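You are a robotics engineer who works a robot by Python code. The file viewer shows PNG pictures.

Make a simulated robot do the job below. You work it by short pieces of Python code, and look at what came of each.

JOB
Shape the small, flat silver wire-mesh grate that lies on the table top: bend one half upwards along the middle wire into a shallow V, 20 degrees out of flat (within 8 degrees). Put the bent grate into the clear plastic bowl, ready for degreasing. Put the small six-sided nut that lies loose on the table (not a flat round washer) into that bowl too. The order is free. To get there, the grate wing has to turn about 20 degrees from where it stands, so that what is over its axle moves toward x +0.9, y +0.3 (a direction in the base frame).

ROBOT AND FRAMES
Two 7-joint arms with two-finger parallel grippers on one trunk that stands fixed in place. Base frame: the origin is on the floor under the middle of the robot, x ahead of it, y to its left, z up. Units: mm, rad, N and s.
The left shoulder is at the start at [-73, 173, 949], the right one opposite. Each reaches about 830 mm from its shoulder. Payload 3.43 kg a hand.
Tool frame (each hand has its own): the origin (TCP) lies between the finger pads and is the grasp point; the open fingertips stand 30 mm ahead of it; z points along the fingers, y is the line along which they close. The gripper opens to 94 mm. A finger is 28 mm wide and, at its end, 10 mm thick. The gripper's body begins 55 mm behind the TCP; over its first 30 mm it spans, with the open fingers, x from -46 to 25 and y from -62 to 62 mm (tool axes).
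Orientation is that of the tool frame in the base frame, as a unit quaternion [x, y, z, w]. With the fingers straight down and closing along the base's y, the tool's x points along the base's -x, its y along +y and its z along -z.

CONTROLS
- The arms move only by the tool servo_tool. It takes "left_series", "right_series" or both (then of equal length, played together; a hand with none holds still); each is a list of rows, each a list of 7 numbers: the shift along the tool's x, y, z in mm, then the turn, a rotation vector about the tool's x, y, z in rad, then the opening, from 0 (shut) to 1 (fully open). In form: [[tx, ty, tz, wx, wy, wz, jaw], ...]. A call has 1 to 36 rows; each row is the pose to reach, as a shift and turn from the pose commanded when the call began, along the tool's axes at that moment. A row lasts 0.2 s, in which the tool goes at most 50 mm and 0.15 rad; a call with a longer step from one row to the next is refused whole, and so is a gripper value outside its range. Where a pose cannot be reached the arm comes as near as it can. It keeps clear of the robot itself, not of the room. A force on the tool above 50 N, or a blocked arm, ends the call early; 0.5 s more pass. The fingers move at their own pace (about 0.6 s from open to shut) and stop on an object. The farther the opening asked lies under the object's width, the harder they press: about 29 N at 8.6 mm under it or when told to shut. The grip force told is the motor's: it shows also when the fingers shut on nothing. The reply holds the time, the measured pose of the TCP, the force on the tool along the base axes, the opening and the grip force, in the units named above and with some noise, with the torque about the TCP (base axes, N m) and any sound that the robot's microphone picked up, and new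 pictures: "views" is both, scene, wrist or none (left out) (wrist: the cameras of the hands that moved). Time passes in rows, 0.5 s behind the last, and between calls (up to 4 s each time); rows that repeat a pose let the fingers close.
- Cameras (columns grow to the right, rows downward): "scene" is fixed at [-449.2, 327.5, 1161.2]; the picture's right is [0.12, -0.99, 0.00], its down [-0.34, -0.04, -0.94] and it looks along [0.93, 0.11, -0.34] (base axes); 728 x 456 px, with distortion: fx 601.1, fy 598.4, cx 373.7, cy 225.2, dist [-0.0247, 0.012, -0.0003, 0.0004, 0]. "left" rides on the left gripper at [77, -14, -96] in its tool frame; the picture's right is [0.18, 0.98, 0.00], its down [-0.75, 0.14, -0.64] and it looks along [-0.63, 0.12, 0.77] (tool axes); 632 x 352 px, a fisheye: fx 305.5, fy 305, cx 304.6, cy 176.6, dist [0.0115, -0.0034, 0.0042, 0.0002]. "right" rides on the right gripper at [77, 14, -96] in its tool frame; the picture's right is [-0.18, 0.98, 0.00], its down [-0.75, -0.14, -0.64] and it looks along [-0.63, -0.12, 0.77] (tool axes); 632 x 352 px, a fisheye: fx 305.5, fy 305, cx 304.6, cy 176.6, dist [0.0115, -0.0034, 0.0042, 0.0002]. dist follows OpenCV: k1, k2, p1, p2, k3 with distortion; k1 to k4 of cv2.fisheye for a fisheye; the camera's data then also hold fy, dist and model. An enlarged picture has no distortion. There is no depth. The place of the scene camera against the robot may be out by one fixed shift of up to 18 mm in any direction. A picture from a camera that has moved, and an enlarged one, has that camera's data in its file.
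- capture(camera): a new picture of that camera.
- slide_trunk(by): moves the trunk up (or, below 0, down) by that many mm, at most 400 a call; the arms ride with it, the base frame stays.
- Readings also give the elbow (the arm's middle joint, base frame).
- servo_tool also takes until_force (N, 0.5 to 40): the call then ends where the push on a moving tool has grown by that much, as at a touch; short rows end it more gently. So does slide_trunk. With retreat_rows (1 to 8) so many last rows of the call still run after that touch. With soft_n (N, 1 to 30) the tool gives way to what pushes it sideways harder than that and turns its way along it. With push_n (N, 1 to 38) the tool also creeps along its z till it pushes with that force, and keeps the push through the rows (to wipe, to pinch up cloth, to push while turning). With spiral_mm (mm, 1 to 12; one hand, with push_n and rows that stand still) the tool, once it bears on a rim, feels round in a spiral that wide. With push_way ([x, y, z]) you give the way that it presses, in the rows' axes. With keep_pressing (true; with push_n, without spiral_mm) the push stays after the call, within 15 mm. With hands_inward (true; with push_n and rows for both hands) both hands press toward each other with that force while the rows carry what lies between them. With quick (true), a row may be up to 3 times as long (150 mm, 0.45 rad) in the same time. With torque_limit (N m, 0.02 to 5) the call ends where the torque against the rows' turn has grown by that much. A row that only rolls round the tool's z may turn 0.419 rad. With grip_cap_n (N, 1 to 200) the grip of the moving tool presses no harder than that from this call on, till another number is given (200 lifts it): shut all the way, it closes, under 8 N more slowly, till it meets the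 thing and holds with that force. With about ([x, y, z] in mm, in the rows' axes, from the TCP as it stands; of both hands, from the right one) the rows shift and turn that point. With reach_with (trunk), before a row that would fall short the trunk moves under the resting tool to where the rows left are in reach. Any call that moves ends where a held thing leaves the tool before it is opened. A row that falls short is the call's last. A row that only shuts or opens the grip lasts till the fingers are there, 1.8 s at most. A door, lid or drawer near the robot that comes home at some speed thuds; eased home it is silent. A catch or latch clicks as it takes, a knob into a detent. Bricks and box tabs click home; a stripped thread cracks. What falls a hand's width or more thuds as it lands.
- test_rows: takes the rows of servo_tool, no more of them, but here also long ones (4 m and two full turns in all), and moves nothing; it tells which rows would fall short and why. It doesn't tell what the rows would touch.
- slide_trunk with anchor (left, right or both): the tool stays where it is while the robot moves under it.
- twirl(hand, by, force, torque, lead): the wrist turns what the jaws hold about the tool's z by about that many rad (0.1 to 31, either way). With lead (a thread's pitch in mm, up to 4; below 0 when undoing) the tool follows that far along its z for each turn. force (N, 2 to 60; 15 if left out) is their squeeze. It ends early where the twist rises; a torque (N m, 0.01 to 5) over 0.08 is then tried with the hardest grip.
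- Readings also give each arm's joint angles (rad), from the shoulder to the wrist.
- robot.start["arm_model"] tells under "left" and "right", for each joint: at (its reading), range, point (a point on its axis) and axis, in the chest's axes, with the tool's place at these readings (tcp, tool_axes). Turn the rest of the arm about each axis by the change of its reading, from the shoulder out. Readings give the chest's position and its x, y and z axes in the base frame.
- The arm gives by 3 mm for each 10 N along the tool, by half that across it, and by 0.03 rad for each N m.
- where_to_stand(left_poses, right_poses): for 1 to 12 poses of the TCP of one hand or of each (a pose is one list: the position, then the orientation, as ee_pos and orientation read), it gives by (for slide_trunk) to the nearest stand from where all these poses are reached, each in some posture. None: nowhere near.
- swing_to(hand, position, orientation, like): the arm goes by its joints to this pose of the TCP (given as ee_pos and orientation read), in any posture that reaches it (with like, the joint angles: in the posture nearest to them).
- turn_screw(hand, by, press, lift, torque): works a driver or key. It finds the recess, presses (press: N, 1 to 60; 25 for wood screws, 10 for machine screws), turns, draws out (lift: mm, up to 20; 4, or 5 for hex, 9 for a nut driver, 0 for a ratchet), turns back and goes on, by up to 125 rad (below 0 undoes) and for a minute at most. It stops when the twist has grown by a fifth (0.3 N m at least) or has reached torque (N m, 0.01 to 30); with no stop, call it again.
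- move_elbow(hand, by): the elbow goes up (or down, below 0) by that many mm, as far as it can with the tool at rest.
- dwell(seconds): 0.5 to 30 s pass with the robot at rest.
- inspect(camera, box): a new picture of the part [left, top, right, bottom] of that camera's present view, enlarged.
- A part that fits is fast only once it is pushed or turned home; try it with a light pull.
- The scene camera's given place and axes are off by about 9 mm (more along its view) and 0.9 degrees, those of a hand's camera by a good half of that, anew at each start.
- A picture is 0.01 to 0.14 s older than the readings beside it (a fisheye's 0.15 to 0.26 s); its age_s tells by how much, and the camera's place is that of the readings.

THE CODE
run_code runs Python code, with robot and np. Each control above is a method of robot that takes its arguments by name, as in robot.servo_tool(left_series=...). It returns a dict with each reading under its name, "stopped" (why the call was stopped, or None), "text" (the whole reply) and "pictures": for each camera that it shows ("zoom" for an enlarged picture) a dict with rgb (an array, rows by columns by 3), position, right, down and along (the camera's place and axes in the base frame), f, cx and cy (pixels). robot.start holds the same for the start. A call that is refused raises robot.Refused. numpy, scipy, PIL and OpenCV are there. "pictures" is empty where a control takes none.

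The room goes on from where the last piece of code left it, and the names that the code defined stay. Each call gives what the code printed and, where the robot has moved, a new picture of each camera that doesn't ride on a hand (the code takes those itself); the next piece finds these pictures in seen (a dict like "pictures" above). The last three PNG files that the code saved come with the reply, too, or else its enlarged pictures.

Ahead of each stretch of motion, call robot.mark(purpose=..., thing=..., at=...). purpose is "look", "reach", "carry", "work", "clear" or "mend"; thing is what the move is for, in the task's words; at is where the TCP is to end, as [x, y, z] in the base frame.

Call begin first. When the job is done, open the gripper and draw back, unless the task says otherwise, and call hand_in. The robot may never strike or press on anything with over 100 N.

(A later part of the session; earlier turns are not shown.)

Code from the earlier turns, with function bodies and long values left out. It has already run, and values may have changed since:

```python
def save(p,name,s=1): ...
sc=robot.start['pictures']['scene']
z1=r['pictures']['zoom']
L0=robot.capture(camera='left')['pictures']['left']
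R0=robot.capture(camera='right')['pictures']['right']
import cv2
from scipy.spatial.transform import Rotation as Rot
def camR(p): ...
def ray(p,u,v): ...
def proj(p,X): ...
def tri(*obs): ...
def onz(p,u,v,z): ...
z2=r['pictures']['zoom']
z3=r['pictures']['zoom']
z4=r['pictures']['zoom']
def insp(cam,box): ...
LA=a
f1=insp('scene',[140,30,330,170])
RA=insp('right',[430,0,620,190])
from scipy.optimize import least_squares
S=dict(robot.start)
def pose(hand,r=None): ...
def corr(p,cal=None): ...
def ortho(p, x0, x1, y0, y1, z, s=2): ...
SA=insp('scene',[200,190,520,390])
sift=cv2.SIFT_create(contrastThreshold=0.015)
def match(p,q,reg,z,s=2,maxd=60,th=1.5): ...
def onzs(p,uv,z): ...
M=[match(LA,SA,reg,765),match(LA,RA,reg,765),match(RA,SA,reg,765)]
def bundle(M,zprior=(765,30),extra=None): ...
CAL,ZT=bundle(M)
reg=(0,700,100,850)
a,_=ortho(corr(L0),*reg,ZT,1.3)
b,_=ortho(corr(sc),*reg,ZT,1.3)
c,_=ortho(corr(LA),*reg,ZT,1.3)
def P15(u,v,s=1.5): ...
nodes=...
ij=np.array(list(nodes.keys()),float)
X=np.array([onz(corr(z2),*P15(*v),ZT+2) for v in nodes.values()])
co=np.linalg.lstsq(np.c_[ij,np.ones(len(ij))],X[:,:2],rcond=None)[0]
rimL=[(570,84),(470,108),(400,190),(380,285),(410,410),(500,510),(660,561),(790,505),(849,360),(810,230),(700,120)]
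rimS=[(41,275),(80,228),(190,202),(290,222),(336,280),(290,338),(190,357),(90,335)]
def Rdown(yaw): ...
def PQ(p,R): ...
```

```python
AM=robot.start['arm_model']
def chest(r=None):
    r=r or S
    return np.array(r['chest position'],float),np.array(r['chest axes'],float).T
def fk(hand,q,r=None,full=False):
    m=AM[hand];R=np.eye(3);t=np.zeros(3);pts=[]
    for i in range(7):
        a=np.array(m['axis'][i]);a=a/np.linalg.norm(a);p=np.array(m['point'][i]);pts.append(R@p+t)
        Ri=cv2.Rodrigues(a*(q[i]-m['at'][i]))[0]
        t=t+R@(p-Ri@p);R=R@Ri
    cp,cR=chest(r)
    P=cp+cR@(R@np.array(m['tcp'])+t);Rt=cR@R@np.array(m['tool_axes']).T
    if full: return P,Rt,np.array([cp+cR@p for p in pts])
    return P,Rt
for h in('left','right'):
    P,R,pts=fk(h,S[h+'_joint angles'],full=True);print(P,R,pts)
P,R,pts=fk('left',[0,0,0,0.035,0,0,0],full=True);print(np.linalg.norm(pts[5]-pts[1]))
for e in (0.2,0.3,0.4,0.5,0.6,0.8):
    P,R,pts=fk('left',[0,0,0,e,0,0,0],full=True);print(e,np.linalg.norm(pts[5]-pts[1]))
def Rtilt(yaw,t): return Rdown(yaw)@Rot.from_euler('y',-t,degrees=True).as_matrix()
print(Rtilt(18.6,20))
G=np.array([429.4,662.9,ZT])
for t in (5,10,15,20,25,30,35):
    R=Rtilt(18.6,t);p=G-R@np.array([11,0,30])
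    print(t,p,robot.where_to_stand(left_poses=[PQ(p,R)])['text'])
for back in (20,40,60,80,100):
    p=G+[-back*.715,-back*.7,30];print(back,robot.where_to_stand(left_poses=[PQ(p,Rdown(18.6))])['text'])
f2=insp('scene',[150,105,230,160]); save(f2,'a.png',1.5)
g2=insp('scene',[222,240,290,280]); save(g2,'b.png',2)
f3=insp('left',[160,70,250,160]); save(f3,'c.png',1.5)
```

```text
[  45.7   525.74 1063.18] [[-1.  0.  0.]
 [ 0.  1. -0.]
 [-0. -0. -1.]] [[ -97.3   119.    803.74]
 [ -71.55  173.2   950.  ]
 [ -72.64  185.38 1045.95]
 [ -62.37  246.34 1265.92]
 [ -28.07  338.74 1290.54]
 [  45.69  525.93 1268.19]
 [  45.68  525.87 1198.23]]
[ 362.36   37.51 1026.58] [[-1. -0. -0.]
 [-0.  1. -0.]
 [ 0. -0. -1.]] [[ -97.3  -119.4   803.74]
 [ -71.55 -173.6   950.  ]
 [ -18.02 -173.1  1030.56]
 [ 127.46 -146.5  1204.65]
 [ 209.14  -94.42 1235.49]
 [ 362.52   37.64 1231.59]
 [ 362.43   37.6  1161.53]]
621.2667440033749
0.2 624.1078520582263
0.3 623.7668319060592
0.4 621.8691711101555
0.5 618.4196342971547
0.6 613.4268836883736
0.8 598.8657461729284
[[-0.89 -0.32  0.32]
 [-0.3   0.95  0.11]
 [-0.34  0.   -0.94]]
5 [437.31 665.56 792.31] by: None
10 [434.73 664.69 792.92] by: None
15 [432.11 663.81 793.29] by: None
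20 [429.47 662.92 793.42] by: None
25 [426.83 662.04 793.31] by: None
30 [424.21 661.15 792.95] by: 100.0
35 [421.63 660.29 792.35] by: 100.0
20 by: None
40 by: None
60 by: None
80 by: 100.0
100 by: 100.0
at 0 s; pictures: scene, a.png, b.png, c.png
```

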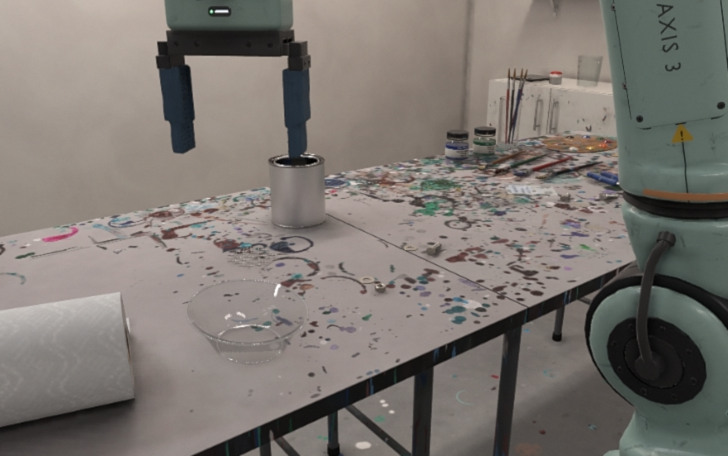

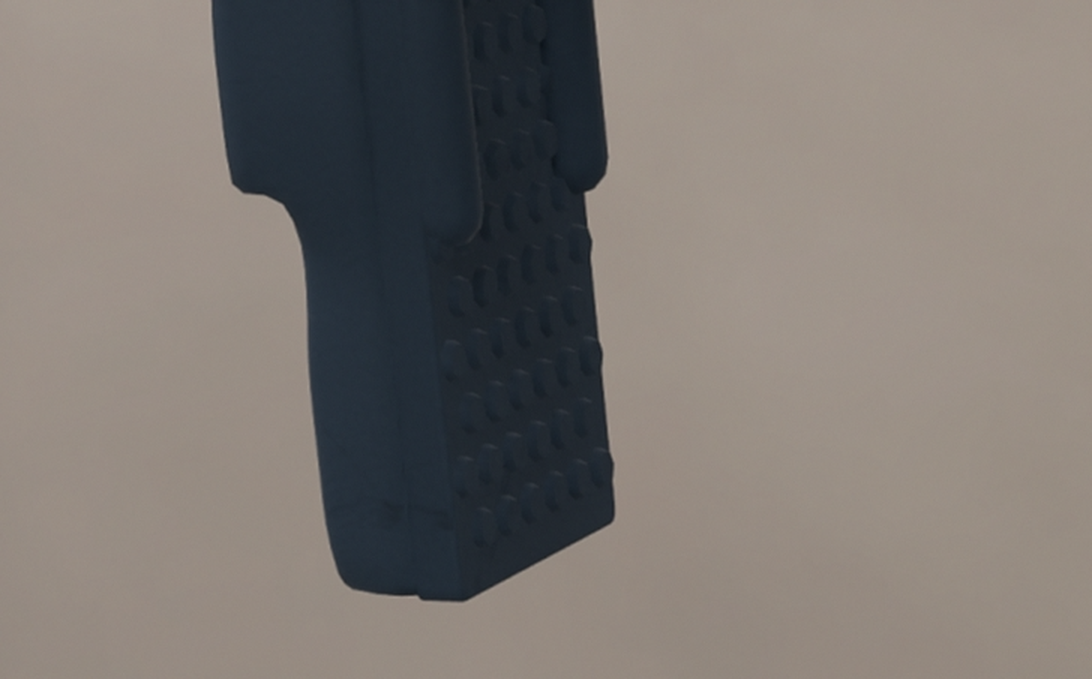

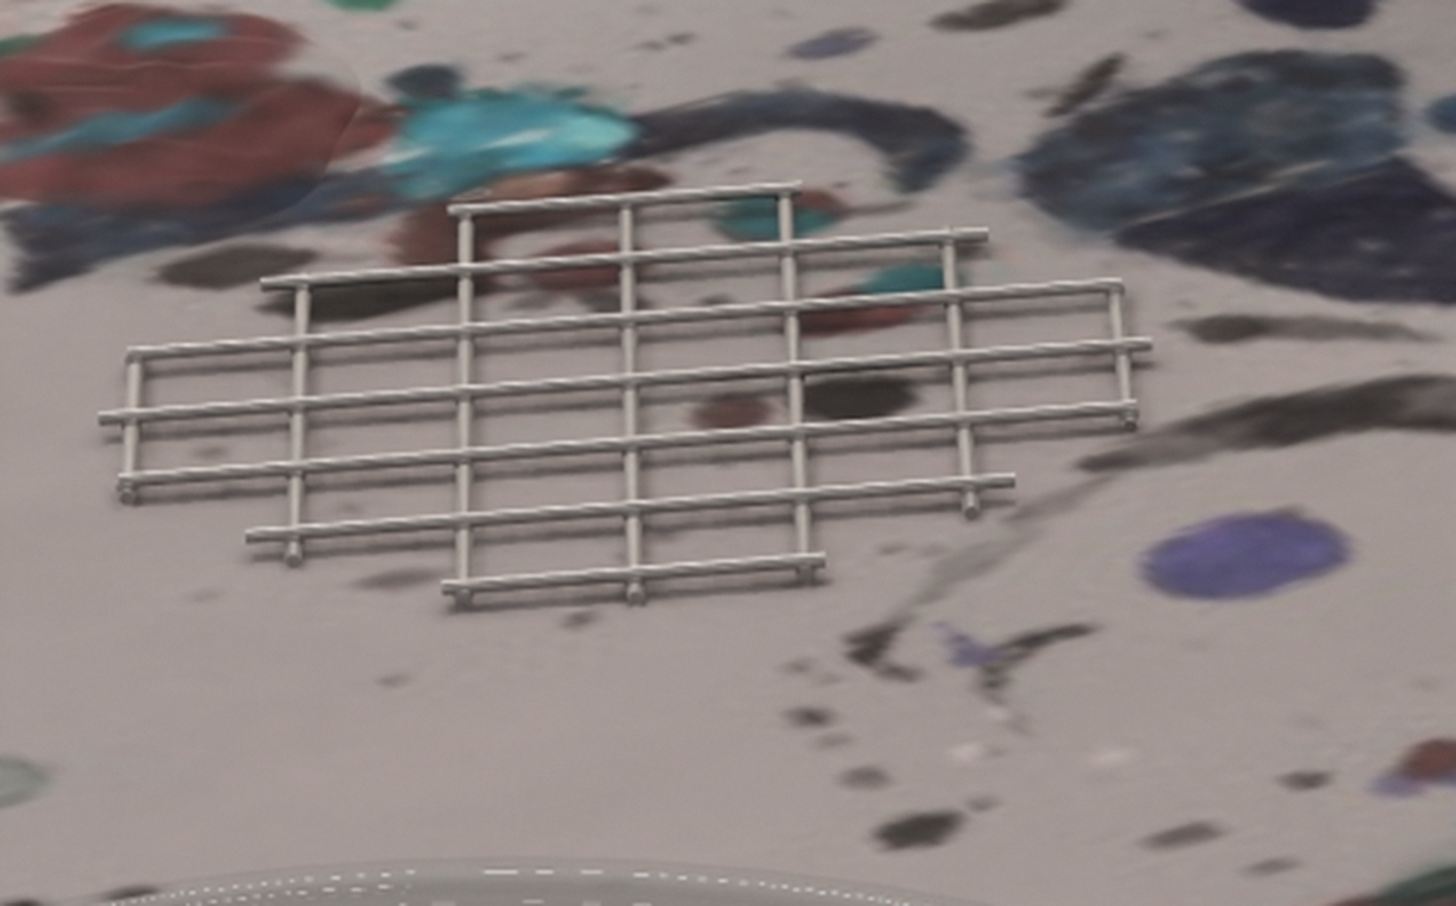

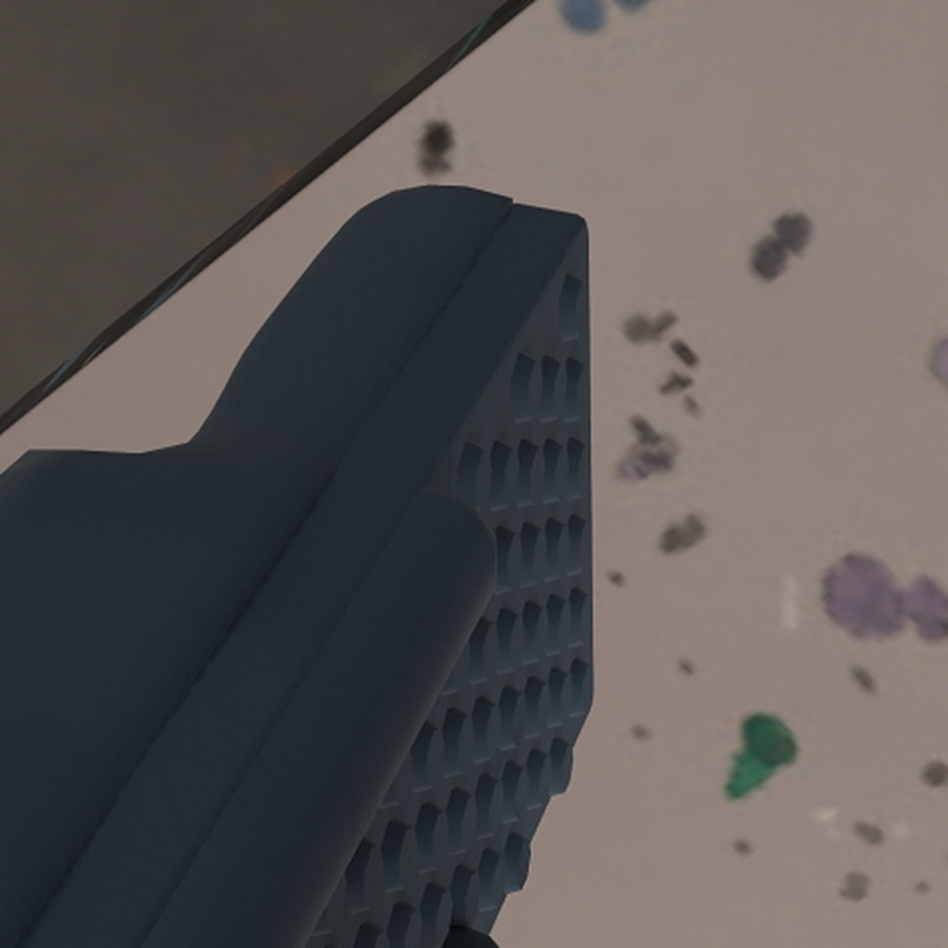

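```python
# table edge (top) from pictures
E=np.array([onz(corr(RA),*P15(*v),ZT)[:2] for v in [(742,0),(520,283),(296,557),(100,797),(0,916)]]+[onz(corr(LA),*P15(*v),ZT)[:2] for v in [(200,0),(0,161)]])
print(E,E.sum(1))
def rel(hand,P,R,jaw,base=None):
    p0,R0_=base or pose(hand)
    return [float(x) for x in np.r_[R0_.T@(np.array(P)-p0),Rot.from_matrix(R0_.T@R).as_rotvec(),jaw]]
def Rflat(yaw,pitch=0,side=1):
    a=np.radians(yaw);b=np.radians(pitch)
    z=np.array([np.cos(a)*np.cos(b),np.sin(a)*np.cos(b),-np.sin(b)]);y=side*np.array([np.cos(a)*np.sin(b),np.sin(a)*np.sin(b),np.cos(b)])
    return np.stack([np.cross(y,z),y,z],1)
for t in (30,35,40,45):
    R=Rtilt(18.6,t);p=G+[3,1,1]-R@np.array([14,0,30])
    print(t,robot.where_to_stand(left_poses=[PQ(p,R)])['text'],robot.test_rows(left_series=[rel('left',p+[0,0,40],R,0.3),rel('left',p,R,0.3)])['text'])
for ex in (160,200,240,280,320):
  for side in (1,-1):
    R=Rflat(45,0,side);p=np.array([ex,551-ex,ZT+1])-R[:,2]*32
    print(ex,side,robot.where_to_stand(left_poses=[PQ(p,R)])['text'])
```

```text
[[167.72 364.44]
 [224.39 312.49]
 [312.8  224.65]
 [452.22  86.34]
 [568.17 -32.28]
 [ 96.49 435.81]
 [158.84 373.14]] [532.16 536.88 537.45 538.56 535.88 532.29 531.98]
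30 by: 100.0 every row is in reach
35 by: 100.0 every row is in reach
40 by: 100.0 every row is in reach
45 by: 100.0 every row is in reach
160 1 by: 100.0
160 -1 by: 100.0
200 1 by: None
200 -1 by: None
240 1 by: None
240 -1 by: None
280 1 by: 0.0
280 -1 by: 0.0
320 1 by: 0.0
320 -1 by: 0.0
at 0 s; pictures: scene
```

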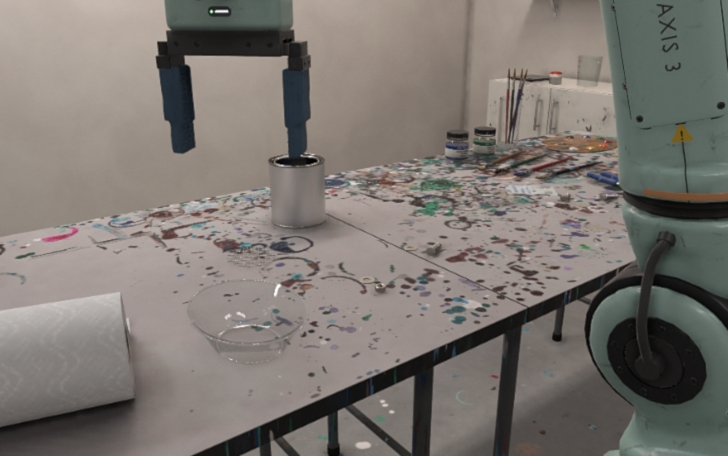

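```python
NUT=np.array([335.6,434.7,ZT]);BOWL=np.array([163,578,ZT]);EC=535
n45=np.array([1,1,0])/np.sqrt(2);e45=np.array([1,-1,0])/np.sqrt(2);Z=np.array([0,0,1.])
def cornerpose(C,yaw,t): 
    R=Rtilt(yaw,t);return np.array(C)-R@np.array([14,0,30]),R
def seq(ex,side,yaw=45,t_end=20):
    Eg=np.array([ex,EC-ex,ZT])+n45*9
    W=[(NUT+Z*32,Rdown(20)),(NUT+Z*130,Rdown(20)),(BOWL+Z*110,Rdown(20)),(BOWL+Z*40,Rdown(20)),(BOWL+Z*130,Rdown(20)),cornerpose(G+Z*40,18.6,32),cornerpose(G,18.6,32),cornerpose([310,500,ZT],45,20),cornerpose(Eg,45,t_end),cornerpose(Eg+Z*50,45,t_end+10)]
    R=Rflat(yaw,0,side);p=Eg-R[:,2]*41
    W+=[(p+Z*90+e45*70,R),(p+e45*70,R),(p,R)]
    R2=Rflat(yaw,30,side);W+=[(Eg-R2[:,2]*41,R2),(Eg-R2[:,2]*41+Z*90,R2)]
    R3=Rflat(yaw,48,side);W+=[(BOWL+Z*100-R3[:,2]*41,R3),(BOWL+Z*25-R3[:,2]*41,R3)]
    return W
for ex in (230,250,270,290,350):
  for side in (1,-1):
    try: print(ex,side,robot.test_rows(left_series=[rel('left',p,R,0.3) for p,R in seq(ex,side)])['text'])
    except robot.Refused as e: print(ex,side,'refused',e)
```

```text
230 1 left hand would fall short: row 11, 12, 13, 14, 15, 16, 17 (row 11: joint 4 at its end (1 is at the shoulder); short by 61.0 mm and 1.449 rad; another posture of the arm reaches the last pose; with reach_with the robot looks for a place from which the rows are in reach)
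230 -1 left hand would fall short: row 11, 12, 13, 14, 15, 16 (row 11: joint 4 at its end (1 is at the shoulder); short by 77.0 mm and 1.78 rad; another posture of the arm reaches the last pose; with reach_with the robot looks for a place from which the rows are in reach)
250 1 left hand would fall short: row 14, 15, 16, 17 (row 14: joint 4 at its end (1 is at the shoulder); short by 20.0 mm and 0.506 rad; another posture of the arm reaches the last pose; with reach_with the robot looks for a place from which the rows are in reach)
250 -1 left hand would fall short: row 11, 12, 13, 14, 15, 16, 17 (row 11: joint 4 at its end (1 is at the shoulder); short by 71.0 mm and 1.658 rad; another posture of the arm reaches the last pose; with reach_with the robot looks for a place from which the rows are in reach)
270 1 left hand would fall short: row 14, 15, 16, 17 (row 14: joint 4 at its end (1 is at the shoulder); short by 16.0 mm and 0.384 rad; another posture of the arm reaches the last pose; with reach_with the robot looks for a place from which the rows are in reach)
270 -1 left hand would fall short: row 11, 12, 13, 14, 15, 16, 17 (row 11: joint 4 at its end (1 is at the shoulder); short by 65.0 mm and 1.518 rad; another posture of the arm reaches the last pose; with reach_with the robot looks for a place from which the rows are in reach)
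290 1 left hand would fall short: row 14, 15, 16, 17 (row 14: joint 4 at its end (1 is at the shoulder); short by 7.0 mm and 0.14 rad; another posture of the arm reaches the last pose; with reach_with the robot looks for a place from which the rows are in reach)
290 -1 left hand would fall short: row 11, 12, 13, 14, 15, 16, 17 (row 11: joint 4 at its end (1 is at the shoulder); short by 56.0 mm and 1.326 rad; another posture of the arm reaches the last pose; with reach_with the robot looks for a place from which the rows are in reach)
350 1 left hand would fall short: row 16, 17 (row 16: joint 4 at its end (1 is at the shoulder); short by 333.0 mm and 0.244 rad; another posture of the arm reaches the last pose; with reach_with the robot looks for a place from which the rows are in reach)
350 -1 left hand would fall short: row 16, 17 (row 16: joint 4 at its end (1 is at the shoulder); short by 334.0 mm and 0.297 rad; another posture of the arm reaches the last pose; with reach_with the robot looks for a place from which the rows are in reach)
at 0 s; pictures: scene
```

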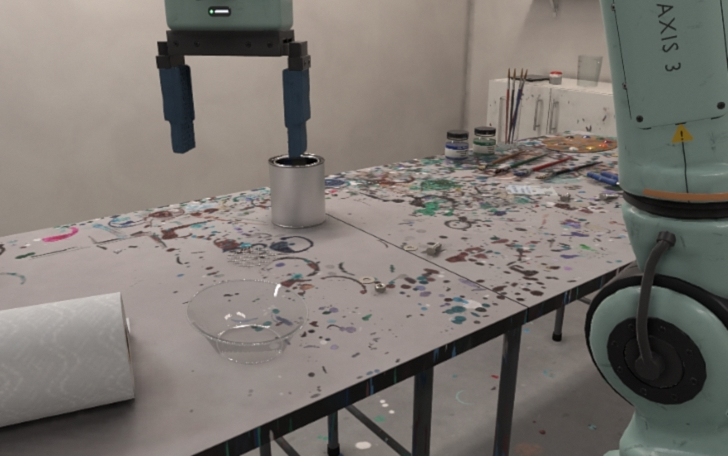

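```python
def rotabout(p,R,c,axis,deg):
    Q=Rot.from_rotvec(np.array(axis)*np.radians(deg)).as_matrix();return c+Q@(p-c),Q@R
h45=-e45
def seq(ex,side,yaw=45,t_end=20):
    Eg=np.array([ex,EC-ex,ZT])+n45*9
    W=[(NUT+Z*32,Rdown(20)),(NUT+Z*130,Rdown(20)),(BOWL+Z*110,Rdown(20)),(BOWL+Z*40,Rdown(20)),(BOWL+Z*130,Rdown(20)),cornerpose(G+Z*40,18.6,32),cornerpose(G,18.6,32),cornerpose([310,500,ZT],45,20),cornerpose(Eg,45,t_end),cornerpose(Eg+Z*40,45,t_end)]
    R=Rflat(yaw,0,side);p=Eg-n45*15-R[:,2]*30
    W+=[(p+Z*80+e45*70,R),(p+e45*70,R),(p,R)]
    p2,R2=rotabout(p,R,Eg,h45,35);W+=[(p2,R2),(p2+Z*60+[30,130,0],R2)]
    R3=Rflat(yaw,48,side);W+=[(BOWL+Z*100-R3[:,2]*41,R3),(BOWL+Z*25-R3[:,2]*41,R3)]
    return W
for ex in (230,260):
 for yaw in (55,62,70):
  for side in (1,-1):
    try: print(ex,yaw,side,robot.test_rows(left_series=[rel('left',p,R,0.3) for p,R in seq(ex,side,yaw)])['text'][:170])
    except robot.Refused as e: print(ex,side,'refused',e)
e1=insp('scene',[400,260,560,380]); save(e1,'a.png',1.5)
a,_=ortho(corr(insp('left',[200,160,255,215])),315,385,415,480,ZT+8,10);save(a,'b.png')
```

```text
230 55 1 left hand would fall short: row 14, 15, 16, 17 (row 14: joint 4 at its end (1 is at the shoulder); short by 24.0 mm and 0.541 rad; another posture of the arm reaches the 
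230 55 -1 left hand would fall short: row 11, 12, 13, 14, 15, 16 (row 11: joint 4 at its end (1 is at the shoulder); short by 76.0 mm and 1.728 rad; another posture of the arm reac
230 62 1 left hand would fall short: row 14, 15, 16, 17 (row 14: joint 4 at its end (1 is at the shoulder); short by 16.0 mm and 0.367 rad; another posture of the arm reaches the 
230 62 -1 left hand would fall short: row 11, 12, 13, 14, 15, 16 (row 11: joint 4 at its end (1 is at the shoulder); short by 78.0 mm and 1.798 rad; another posture of the arm reac
230 70 1 every row is in reach
230 70 -1 left hand would fall short: row 11, 12, 13, 14, 15, 16 (row 11: joint 4 at its end (1 is at the shoulder); short by 81.0 mm and 1.868 rad; another posture of the arm reac
260 55 1 left hand would fall short: row 14, 15, 16, 17 (row 14: joint 4 at its end (1 is at the shoulder); short by 12.0 mm and 0.244 rad; another posture of the arm reaches the 
260 55 -1 left hand would fall short: row 11, 12, 13, 14, 15, 16, 17 (row 11: joint 4 at its end (1 is at the shoulder); short by 69.0 mm and 1.588 rad; another posture of the arm 
260 62 1 every row is in reach
260 62 -1 left hand would fall short: row 11, 12, 13, 14, 15, 16, 17 (row 11: joint 4 at its end (1 is at the shoulder); short by 71.0 mm and 1.641 rad; another posture of the arm 
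260 70 1 every row is in reach
260 70 -1 left hand would fall short: row 11, 12, 13, 14, 15, 16, 17 (row 11: joint 4 at its end (1 is at the shoulder); short by 73.0 mm and 1.676 rad; another posture of the arm
at 0 s; pictures: scene, a.png, b.png
```

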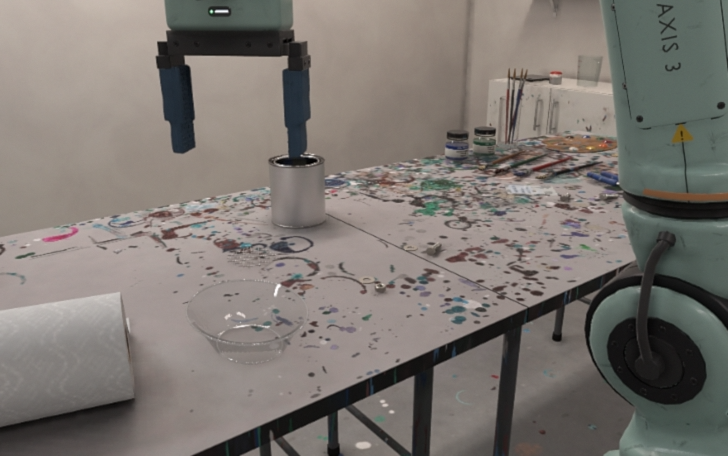

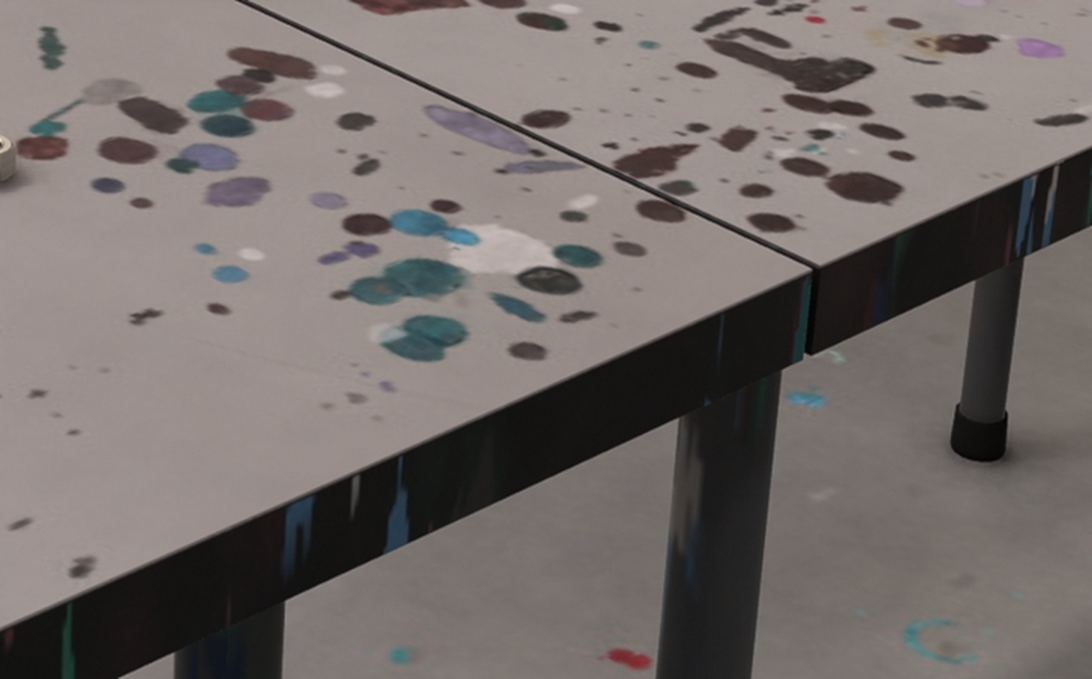

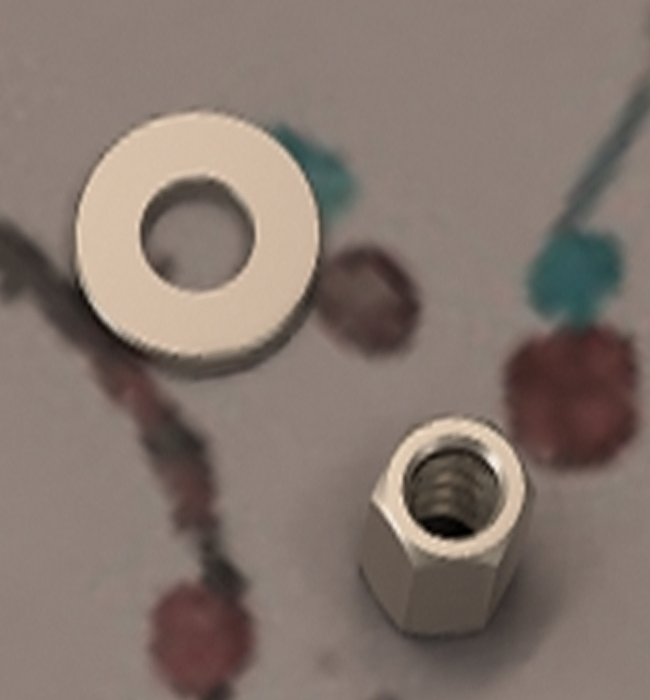

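```python
f4=insp('left',[370,100,460,190]); save(f4,'a.png',1.5)
f5=insp('right',[165,115,255,205]); save(f5,'b.png',1.5)
f6=insp('right',[370,85,460,175]); save(f6,'c.png',1.5)
```

```text
at 0 s; pictures: a.png, b.png, c.png
```

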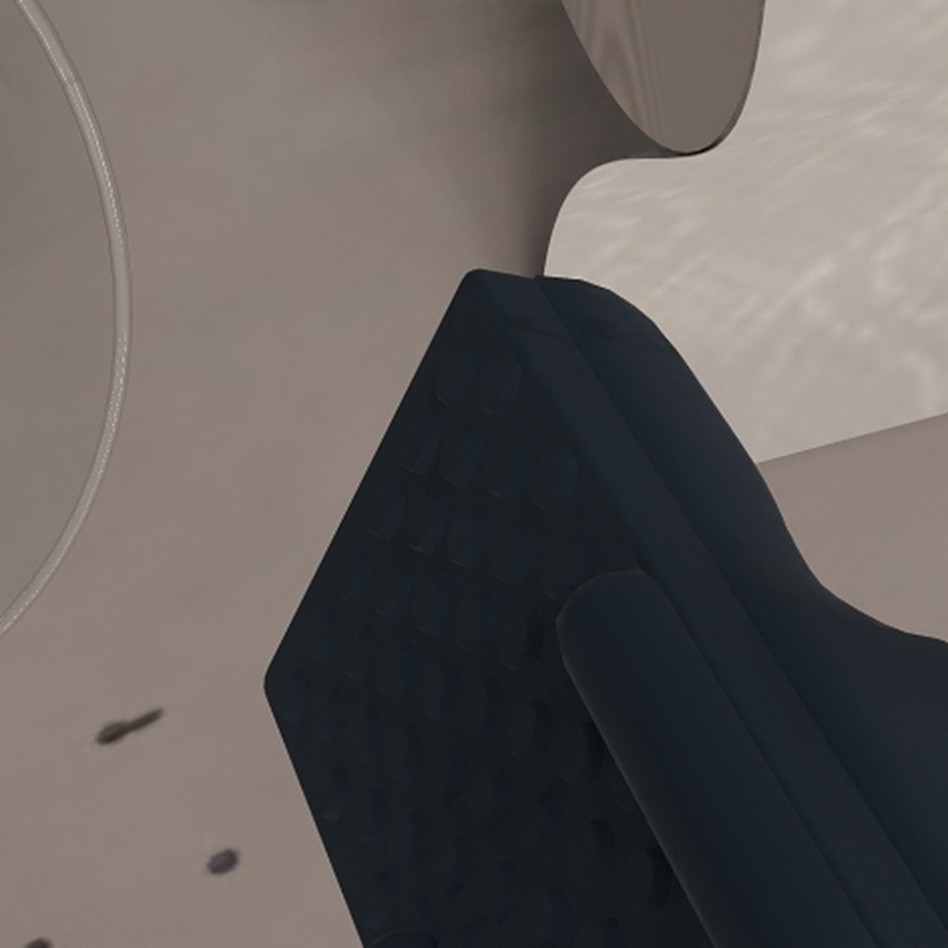

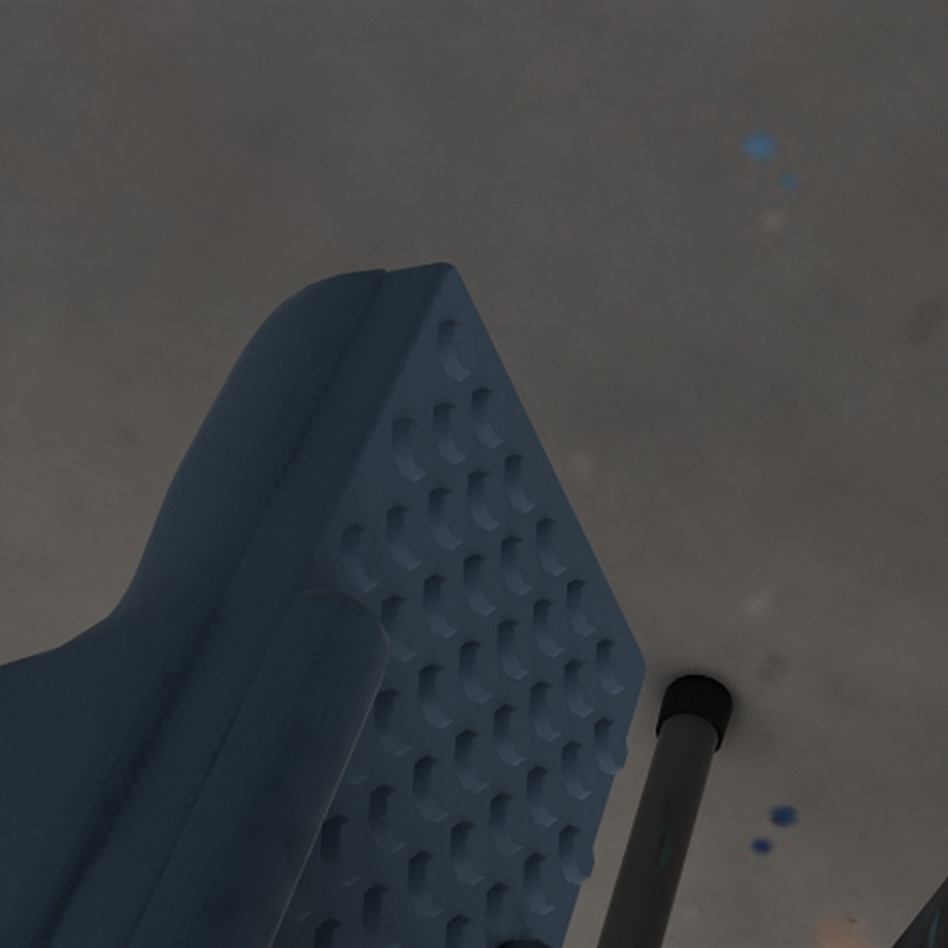

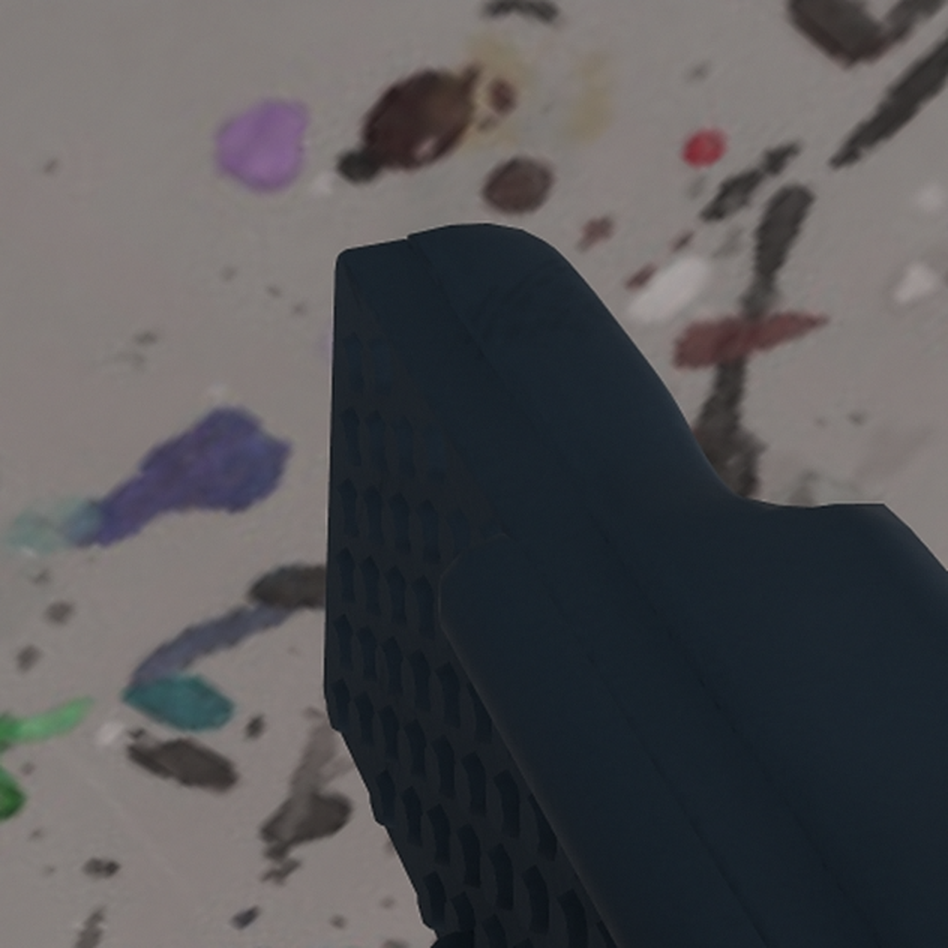

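```python
S0=dict(robot.start)
TIPS=[(f3,'left',1,-1,(588,216)),(f3,'left',-1,-1,(594,700)),(f4,'left',1,1,(470,266)),(f4,'left',-1,1,(263,684)),
      (f5,'right',1,-1,(453,260)),(f5,'right',-1,-1,(646,664)),(f6,'right',1,1,(337,251)),(f6,'right',-1,1,(324,695)),
      (f1,'left',1,1,(299,600)),(f1,'left',-1,1,(358,569)),(f1,'left',1,-1,(807,615))]
def tipres(c,g):
    out=[]
    for p,h,sx,sy,uv in TIPS:
        P,R=pose(h,S0);X=P+R@np.array([sx*g[0],sy*g[1],g[2]]);o,d=ray(corr(p,c),*P15(*uv));out.append(np.cross(d,X-o)/(0.5 if p['cam']=='scene' else 0.25))
    return np.concatenate(out)
def bundle(M,zprior=(762,30)):
    def un(x): return {'left':x[0:6],'right':x[6:12],'scene':x[12:18]}
    def res(x):
        c=un(x);out=[]
        for p,q,A,B in M:
            e=(onzs(corr(p,c),A,x[18])-onzs(corr(q,c),B,x[18]))[:,:2]
            out.append(e.ravel()/0.5*min(1,np.sqrt(20/len(A))))
        out+= [x[0:3]/3,x[3:6]/0.006,x[6:9]/3,x[9:12]/0.006,x[12:15]/10,x[15:18]/0.01,[(x[18]-zprior[0])/zprior[1]],tipres(c,x[19:22]),(x[19:22]-[13.5,47.5,30])/[1.5,1.5,0.7]]
        return np.concatenate(out)
    x0=np.r_[CAL['left'],CAL['right'],CAL['scene'],zprior[0],13.5,47.5,30]
    s=least_squares(res,x0,x_scale=np.r_[([1]*3+[.002]*3)*3,1,1,1,1])
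    sd=np.sqrt(np.diag(np.linalg.inv(s.jac.T@s.jac)))
    print('cost',s.cost,len(s.fun),'z',s.x[18],sd[18],'tip',s.x[19:22],sd[19:22])
    for k,v in un(s.x).items(): print(k,v[:3],np.degrees(v[3:]),un(sd)[k][:3])
    return un(s.x),s.x[18]
CAL,ZT=bundle(M)
print('nut top',tri((corr(LA),*P15(179,604)),(corr(z4),*P15(356,490)),(corr(RA),*P15(658,521))))
E=np.array([onz(corr(e1),*P15(*v),ZT)[:2] for v in [(0,627),(400,452),(808,271),(1092,149)]]);print(E,E.sum(1))
```

```text
cost 21.90873403511698 2093 z 759.6595876635015 0.8885172683627018 tip [13.65 47.88 29.6 ] [0.12 0.25 0.67]
left [-5.19  1.49  5.53] [-0.18  0.11 -0.33] [0.36 0.5  0.88]
right [-1.   -4.73  0.49] [0.18 0.16 0.56] [0.16 0.51 0.91]
scene [-17.07  11.31  -7.86] [ 0.05 -0.25 -0.39] [1.08 0.82 0.86]
nut top (array([335.71, 432.46, 767.58]), [0.6, 0.6, 0.4])
[[126.91 404.62]
 [207.25 323.34]
 [307.92 222.71]
 [389.43 139.15]] [531.53 530.59 530.62 528.58]
at 0 s; pictures: none, as the robot has not moved
```

```python
from scipy.spatial.transform import Slerp
from scipy.ndimage import gaussian_filter1d
JAW={'left':1.0,'right':1.0}
def plan(hand,W,v=40,w=0.13,smooth=0.06,nmin=2,base=None,jaw0=None):
    """W: list of (p,R,jaw) -> list of (p,R,jaw) rows on a rounded, eased path"""
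    p0,R0_=base or pose(hand);W=[(p0,R0_,JAW[hand] if jaw0 is None else jaw0)]+list(W)
    P=np.array([x[0] for x in W],float);Rs=Rot.from_matrix([x[1] for x in W]);J=np.array([x[2] for x in W])
    d=np.maximum(np.maximum(np.linalg.norm(np.diff(P,axis=0),axis=1)/v,(Rs[:-1].inv()*Rs[1:]).magnitude()/w),1e-3)
    T=np.r_[0,np.cumsum(d)];t=np.linspace(0,T[-1],401);t[-1]=T[-1]
    Q=Slerp(T,Rs)(t).as_quat()
    for i in range(1,len(Q)):
        if Q[i]@Q[i-1]<0:Q[i]*=-1
    A=np.c_[np.stack([np.interp(t,T,P[:,k]) for k in range(3)],1),Q,np.interp(t,T,J)]
    if smooth and len(W)>2:
        B=np.r_[2*A[0]-A[:0:-1],A,2*A[-1]-A[-2::-1]];A=gaussian_filter1d(B,smooth*400,axis=0)[400:801]
    n=max(nmin,int(np.ceil(T[-1]))+2)
    vel=np.minimum(1,np.minimum(np.arange(n)+1,n-np.arange(n))/3.);s=np.cumsum(vel)/vel.sum()*400
    rows=np.stack([np.interp(s,np.arange(401),A[:,k]) for k in range(8)],1)
    return [(r[:3],Rot.from_quat(r[3:7]).as_matrix(),float(np.clip(r[7],0,1))) for r in rows]
def show(hand):
    p,R=pose(hand);print('t',S['t'],'stopped',S['stopped'],'pos',p,'z',R[:,2],'y',R[:,1],'F',S[hand+'_force'],'M',S[hand+'_moment'],'w',S[hand+'_grip_width'],S[hand+'_gripper_force'],'q',S[hand+'_joint angles'],'elbow',S[hand+'_elbow'],'chest',S['chest position'])
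def play(hand,path,test=True,**kw):
    for k in range(0,len(path),36):
        rows=[rel(hand,*x) for x in path[k:k+36]]
        if test:
            t=robot.test_rows(**{hand+'_series':rows})['text']
            if 'every row' not in t: raise RuntimeError(t)
        r=robot.servo_tool(**{hand+'_series':rows},**kw);S.update(r);JAW[hand]=rows[-1][6]
        if r['stopped']:break
    show(hand);return r
def go(hand,W,v=40,w=0.13,smooth=0.06,nmin=2,hold=0,**kw):
    path=plan(hand,W,v,w,smooth,nmin);return play(hand,path+[path[-1]]*hold,**kw)
NUT=np.array([335.7,432.5,ZT])
robot.mark(purpose='reach',thing='six-sided nut',at=[335.7,432.5,float(ZT+32)])
r=go('left',[(NUT+[-30,10,120],Rdown(30),0.42),(NUT+Z*68,Rdown(32),0.38)])
print(r['text'])
LB=insp('left',[220,50,420,250]);save(LB,'a.png',1.5)
uv=proj(corr(dict(robot.capture(camera='left')['pictures']['left'],cam='left')),NUT+Z*8)[0]
LN=insp('left',[uv[0]-45,uv[1]-45,uv[0]+45,uv[1]+45]);save(LN,'b.png',1.5)
```

```text
t 2.9 stopped None pos [334.2 432.6 828.5] z [ 0. -0. -1.] y [-0.53  0.85 -0.  ] F [-0.9, -0.4, -0.5] M [-0.01, -0.02, 0.01] w 35.5 0.1 q [0.583, 0.328, 0.159, 1.567, -0.347, 0.962, 0.241] elbow [85.7, 339.5, 1178.4] chest [-101.1, -0.2, 955.2]
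t: 2.9
left_ee_pos: [334.2, 432.6, 828.5]
left_orientation: [-0.273, 0.962, -0.002, 0.001]
left_force: [-0.9, -0.4, -0.5]
left_moment: [-0.01, -0.02, 0.01]
left_grip_width: 35.5
left_gripper_force: 0.1
left_joint angles: [0.583, 0.328, 0.159, 1.567, -0.347, 0.962, 0.241]
left_elbow: [85.7, 339.5, 1178.4]
right_ee_pos: [361.4, 38.4, 1025.7]
right_orientation: [0.0, 1.0, 0.001, 0.0]
right_force: [0.8, -0.5, -0.5]
right_moment: [0.0, 0.02, 0.0]
right_grip_width: 94.4
right_gripper_force: 0.0
right_joint angles: [-0.674, 0.538, 0.045, 1.152, -0.401, 1.552, 0.71]
right_elbow: [126.9, -146.0, 1203.4]
left joints allow a turn about the tool's z of: [3.491, -2.967]
trunk travel left (down, up): [-228.0, 108.0]
chest position: [-101.1, -0.2, 955.2]
chest axes: [[0.9849, 0.0, -0.1734], [0.0, 1.0, 0.0], [0.1734, 0.0, 0.9849]]
at 3 s; pictures: scene, a.png, b.png
```

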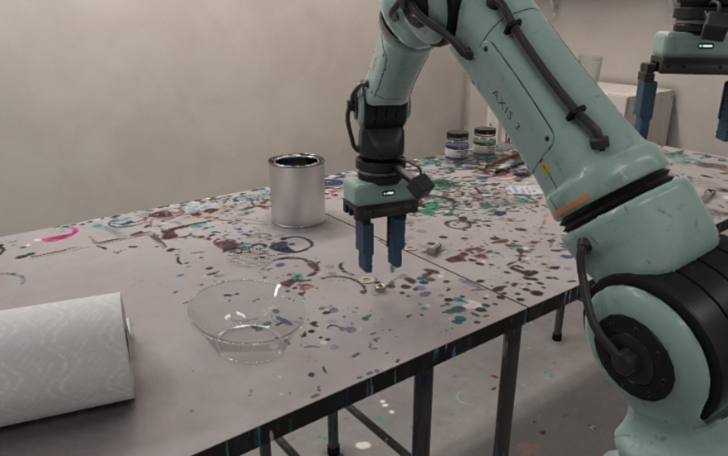

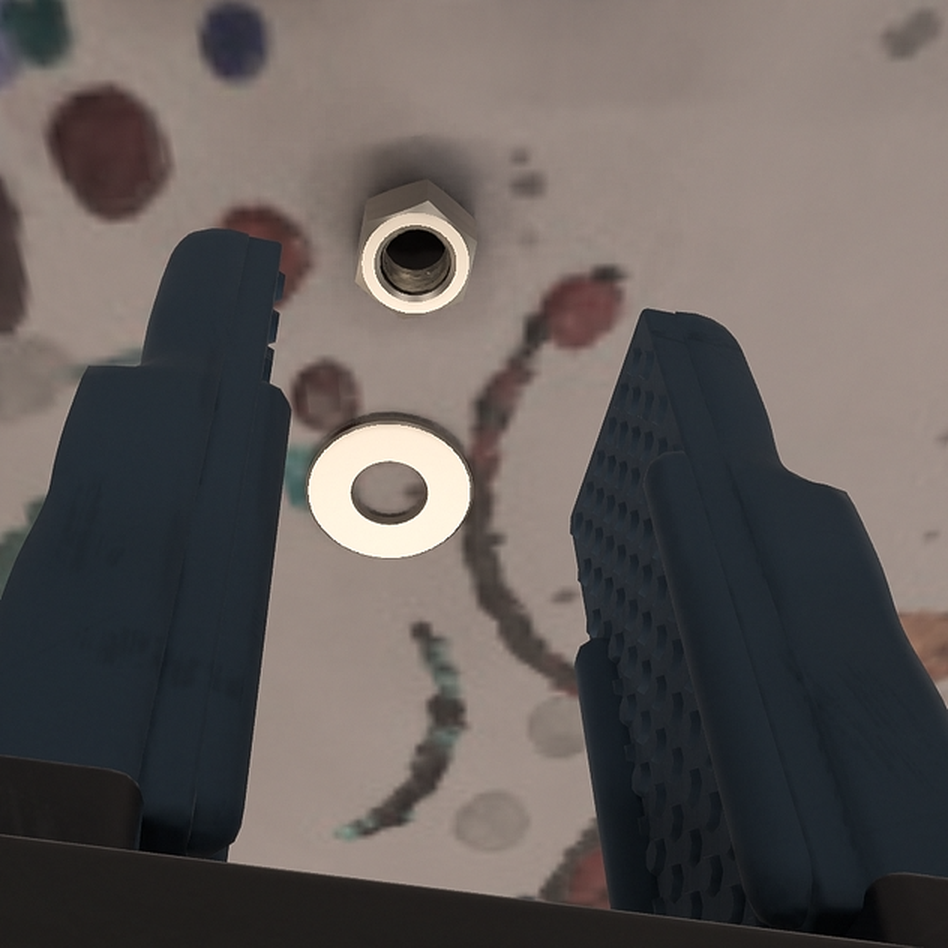

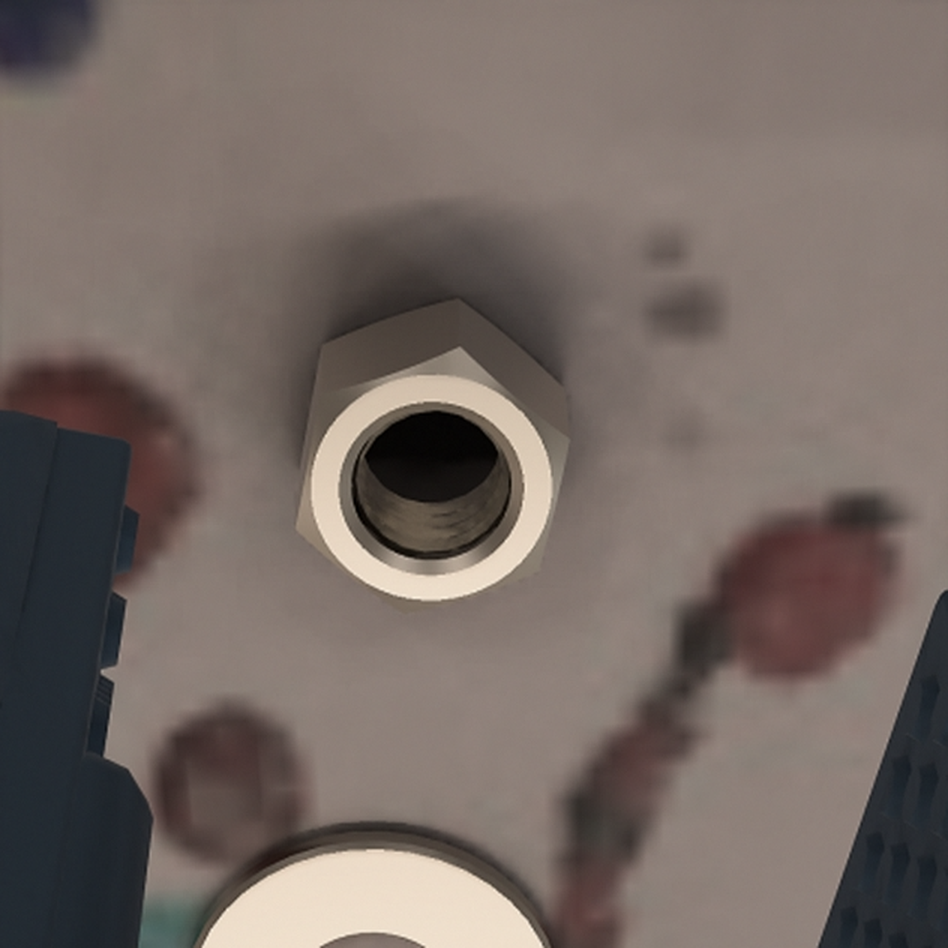

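```python
LB2=insp('left',[110,0,520,250]);save(LB2,'a.png',1.5)
M+=[match(LB2,LA,(200,500,280,620),ZT,3,10,2.5),match(LB2,SA,(200,500,280,620),ZT,3,10,2.5)]
CAL,ZT=bundle(M)
print('nut top',tri((corr(LA),*P15(179,604)),(corr(z4),*P15(356,490)),(corr(RA),*P15(658,521)),(corr(LN),*P15(432,489))))
print(onz(corr(LN),*P15(432,490),ZT+8))
c=[onz(corr(LN),*P15(*v),ZT+7) for v in [(460,347),(570,438),(296,530),(318,393),(541,570)]];print(np.array(c))
for a,b in((3,2),(1,4)):d=c[b]-c[a];print(np.degrees(np.arctan2(d[1],d[0])))
s1=insp('scene',[310,150,470,300]);save(s1,'b.png',1.5)
```

```text
matches 241 shift [-3.71  1.45]
matches 176 shift [-2.83  1.46]
cost 104.83866348762167 2927 z 756.2392166356719 0.7356483405311339 tip [13.55 47.55 29.5 ] [0.11 0.16 0.66]
left [-4.82  2.61  5.66] [ 0.01  0.08 -0.17] [0.17 0.45 0.64]
right [-1.09 -5.26  2.48] [0.06 0.05 0.54] [0.16 0.46 0.75]
scene [-16.82  12.17  -9.1 ] [-0.03 -0.22 -0.36] [0.67 0.72 0.59]
nut top (array([337.64, 431.99, 764.35]), [0.7, 0.5, 0.5, 0.2])
[337.93 432.01 764.24]
[[330.98 427.67 763.24]
 [330.64 435.96 763.24]
 [345.43 428.22 763.24]
 [338.34 423.63 763.24]
 [337.61 440.48 763.24]]
32.95284858535775
32.990250057019836
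at 3 s; pictures: a.png, b.png
```

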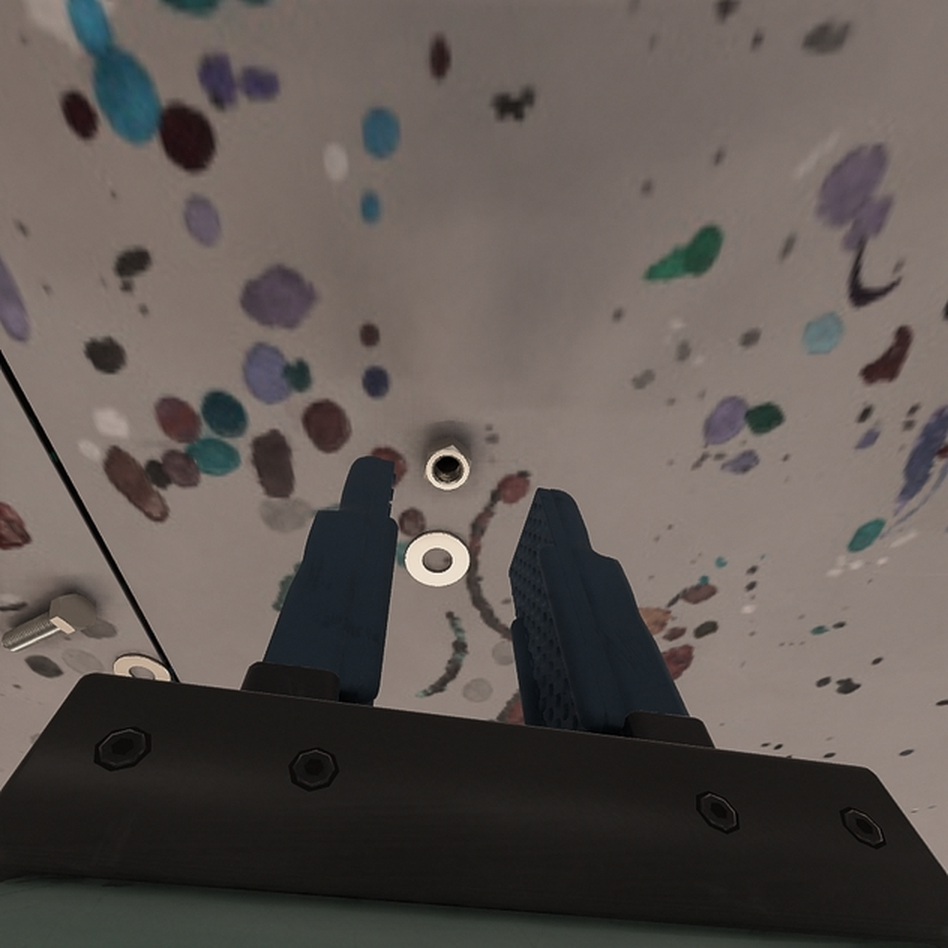

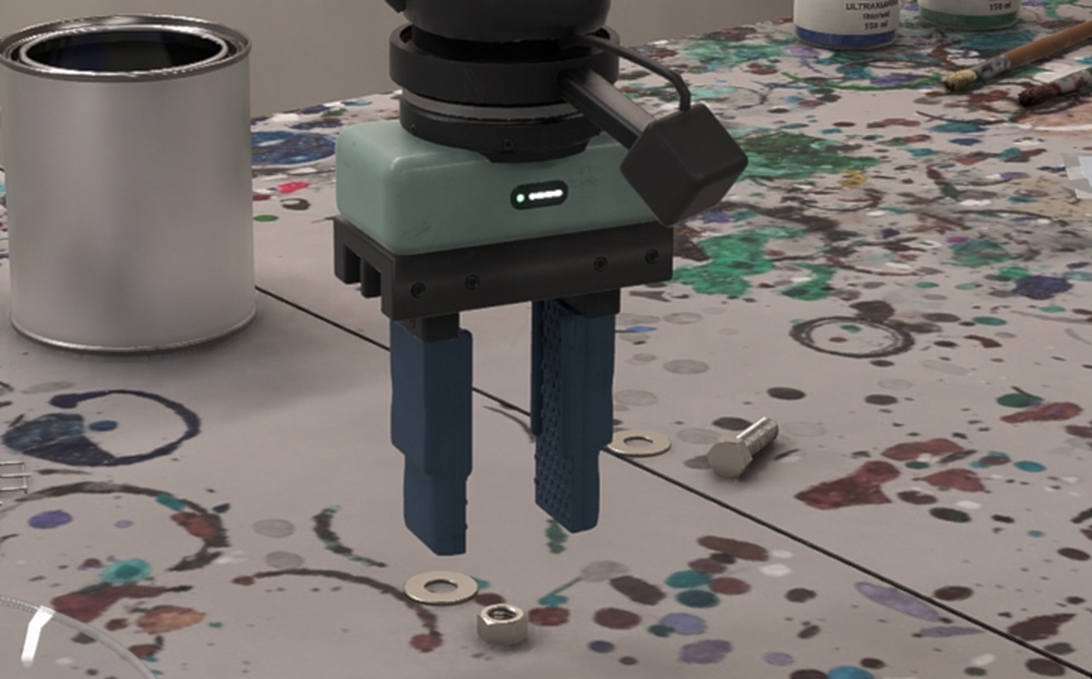

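```python
NUT=np.array([337.8,432.0,ZT]);Rn=Rdown(33)
path=[(np.array([337.8,432.0,z]),Rn,0.38) for z in (815,802,794,792,790.5,789,788,787,786,785,784)]
r=play('left',path,until_force=2.5)
LN2=insp('left',[250,100,380,230]);save(LN2,'a.png',1.5)
s2=insp('scene',[340,255,420,305]);save(s2,'b.png',1.5)
```

```text
t 5.8 stopped stopped in row 8 (left hand): the force on the tool changed by as much as was asked; the commanded pose now lies on the row's line, as far along as the tool got pos [339.  430.8 788.9] z [-0.    0.01 -1.  ] y [-0.55  0.84  0.01] F [-0.3, 0.5, 0.9] M [0.01, 0.0, -0.05] w 35.5 0.0 q [0.569, 0.403, 0.133, 1.58, -0.375, 0.876, 0.295] elbow [101.6, 344.9, 1160.3] chest [-101.1, -0.2, 955.2]
at 6 s; pictures: scene, a.png, b.png
```

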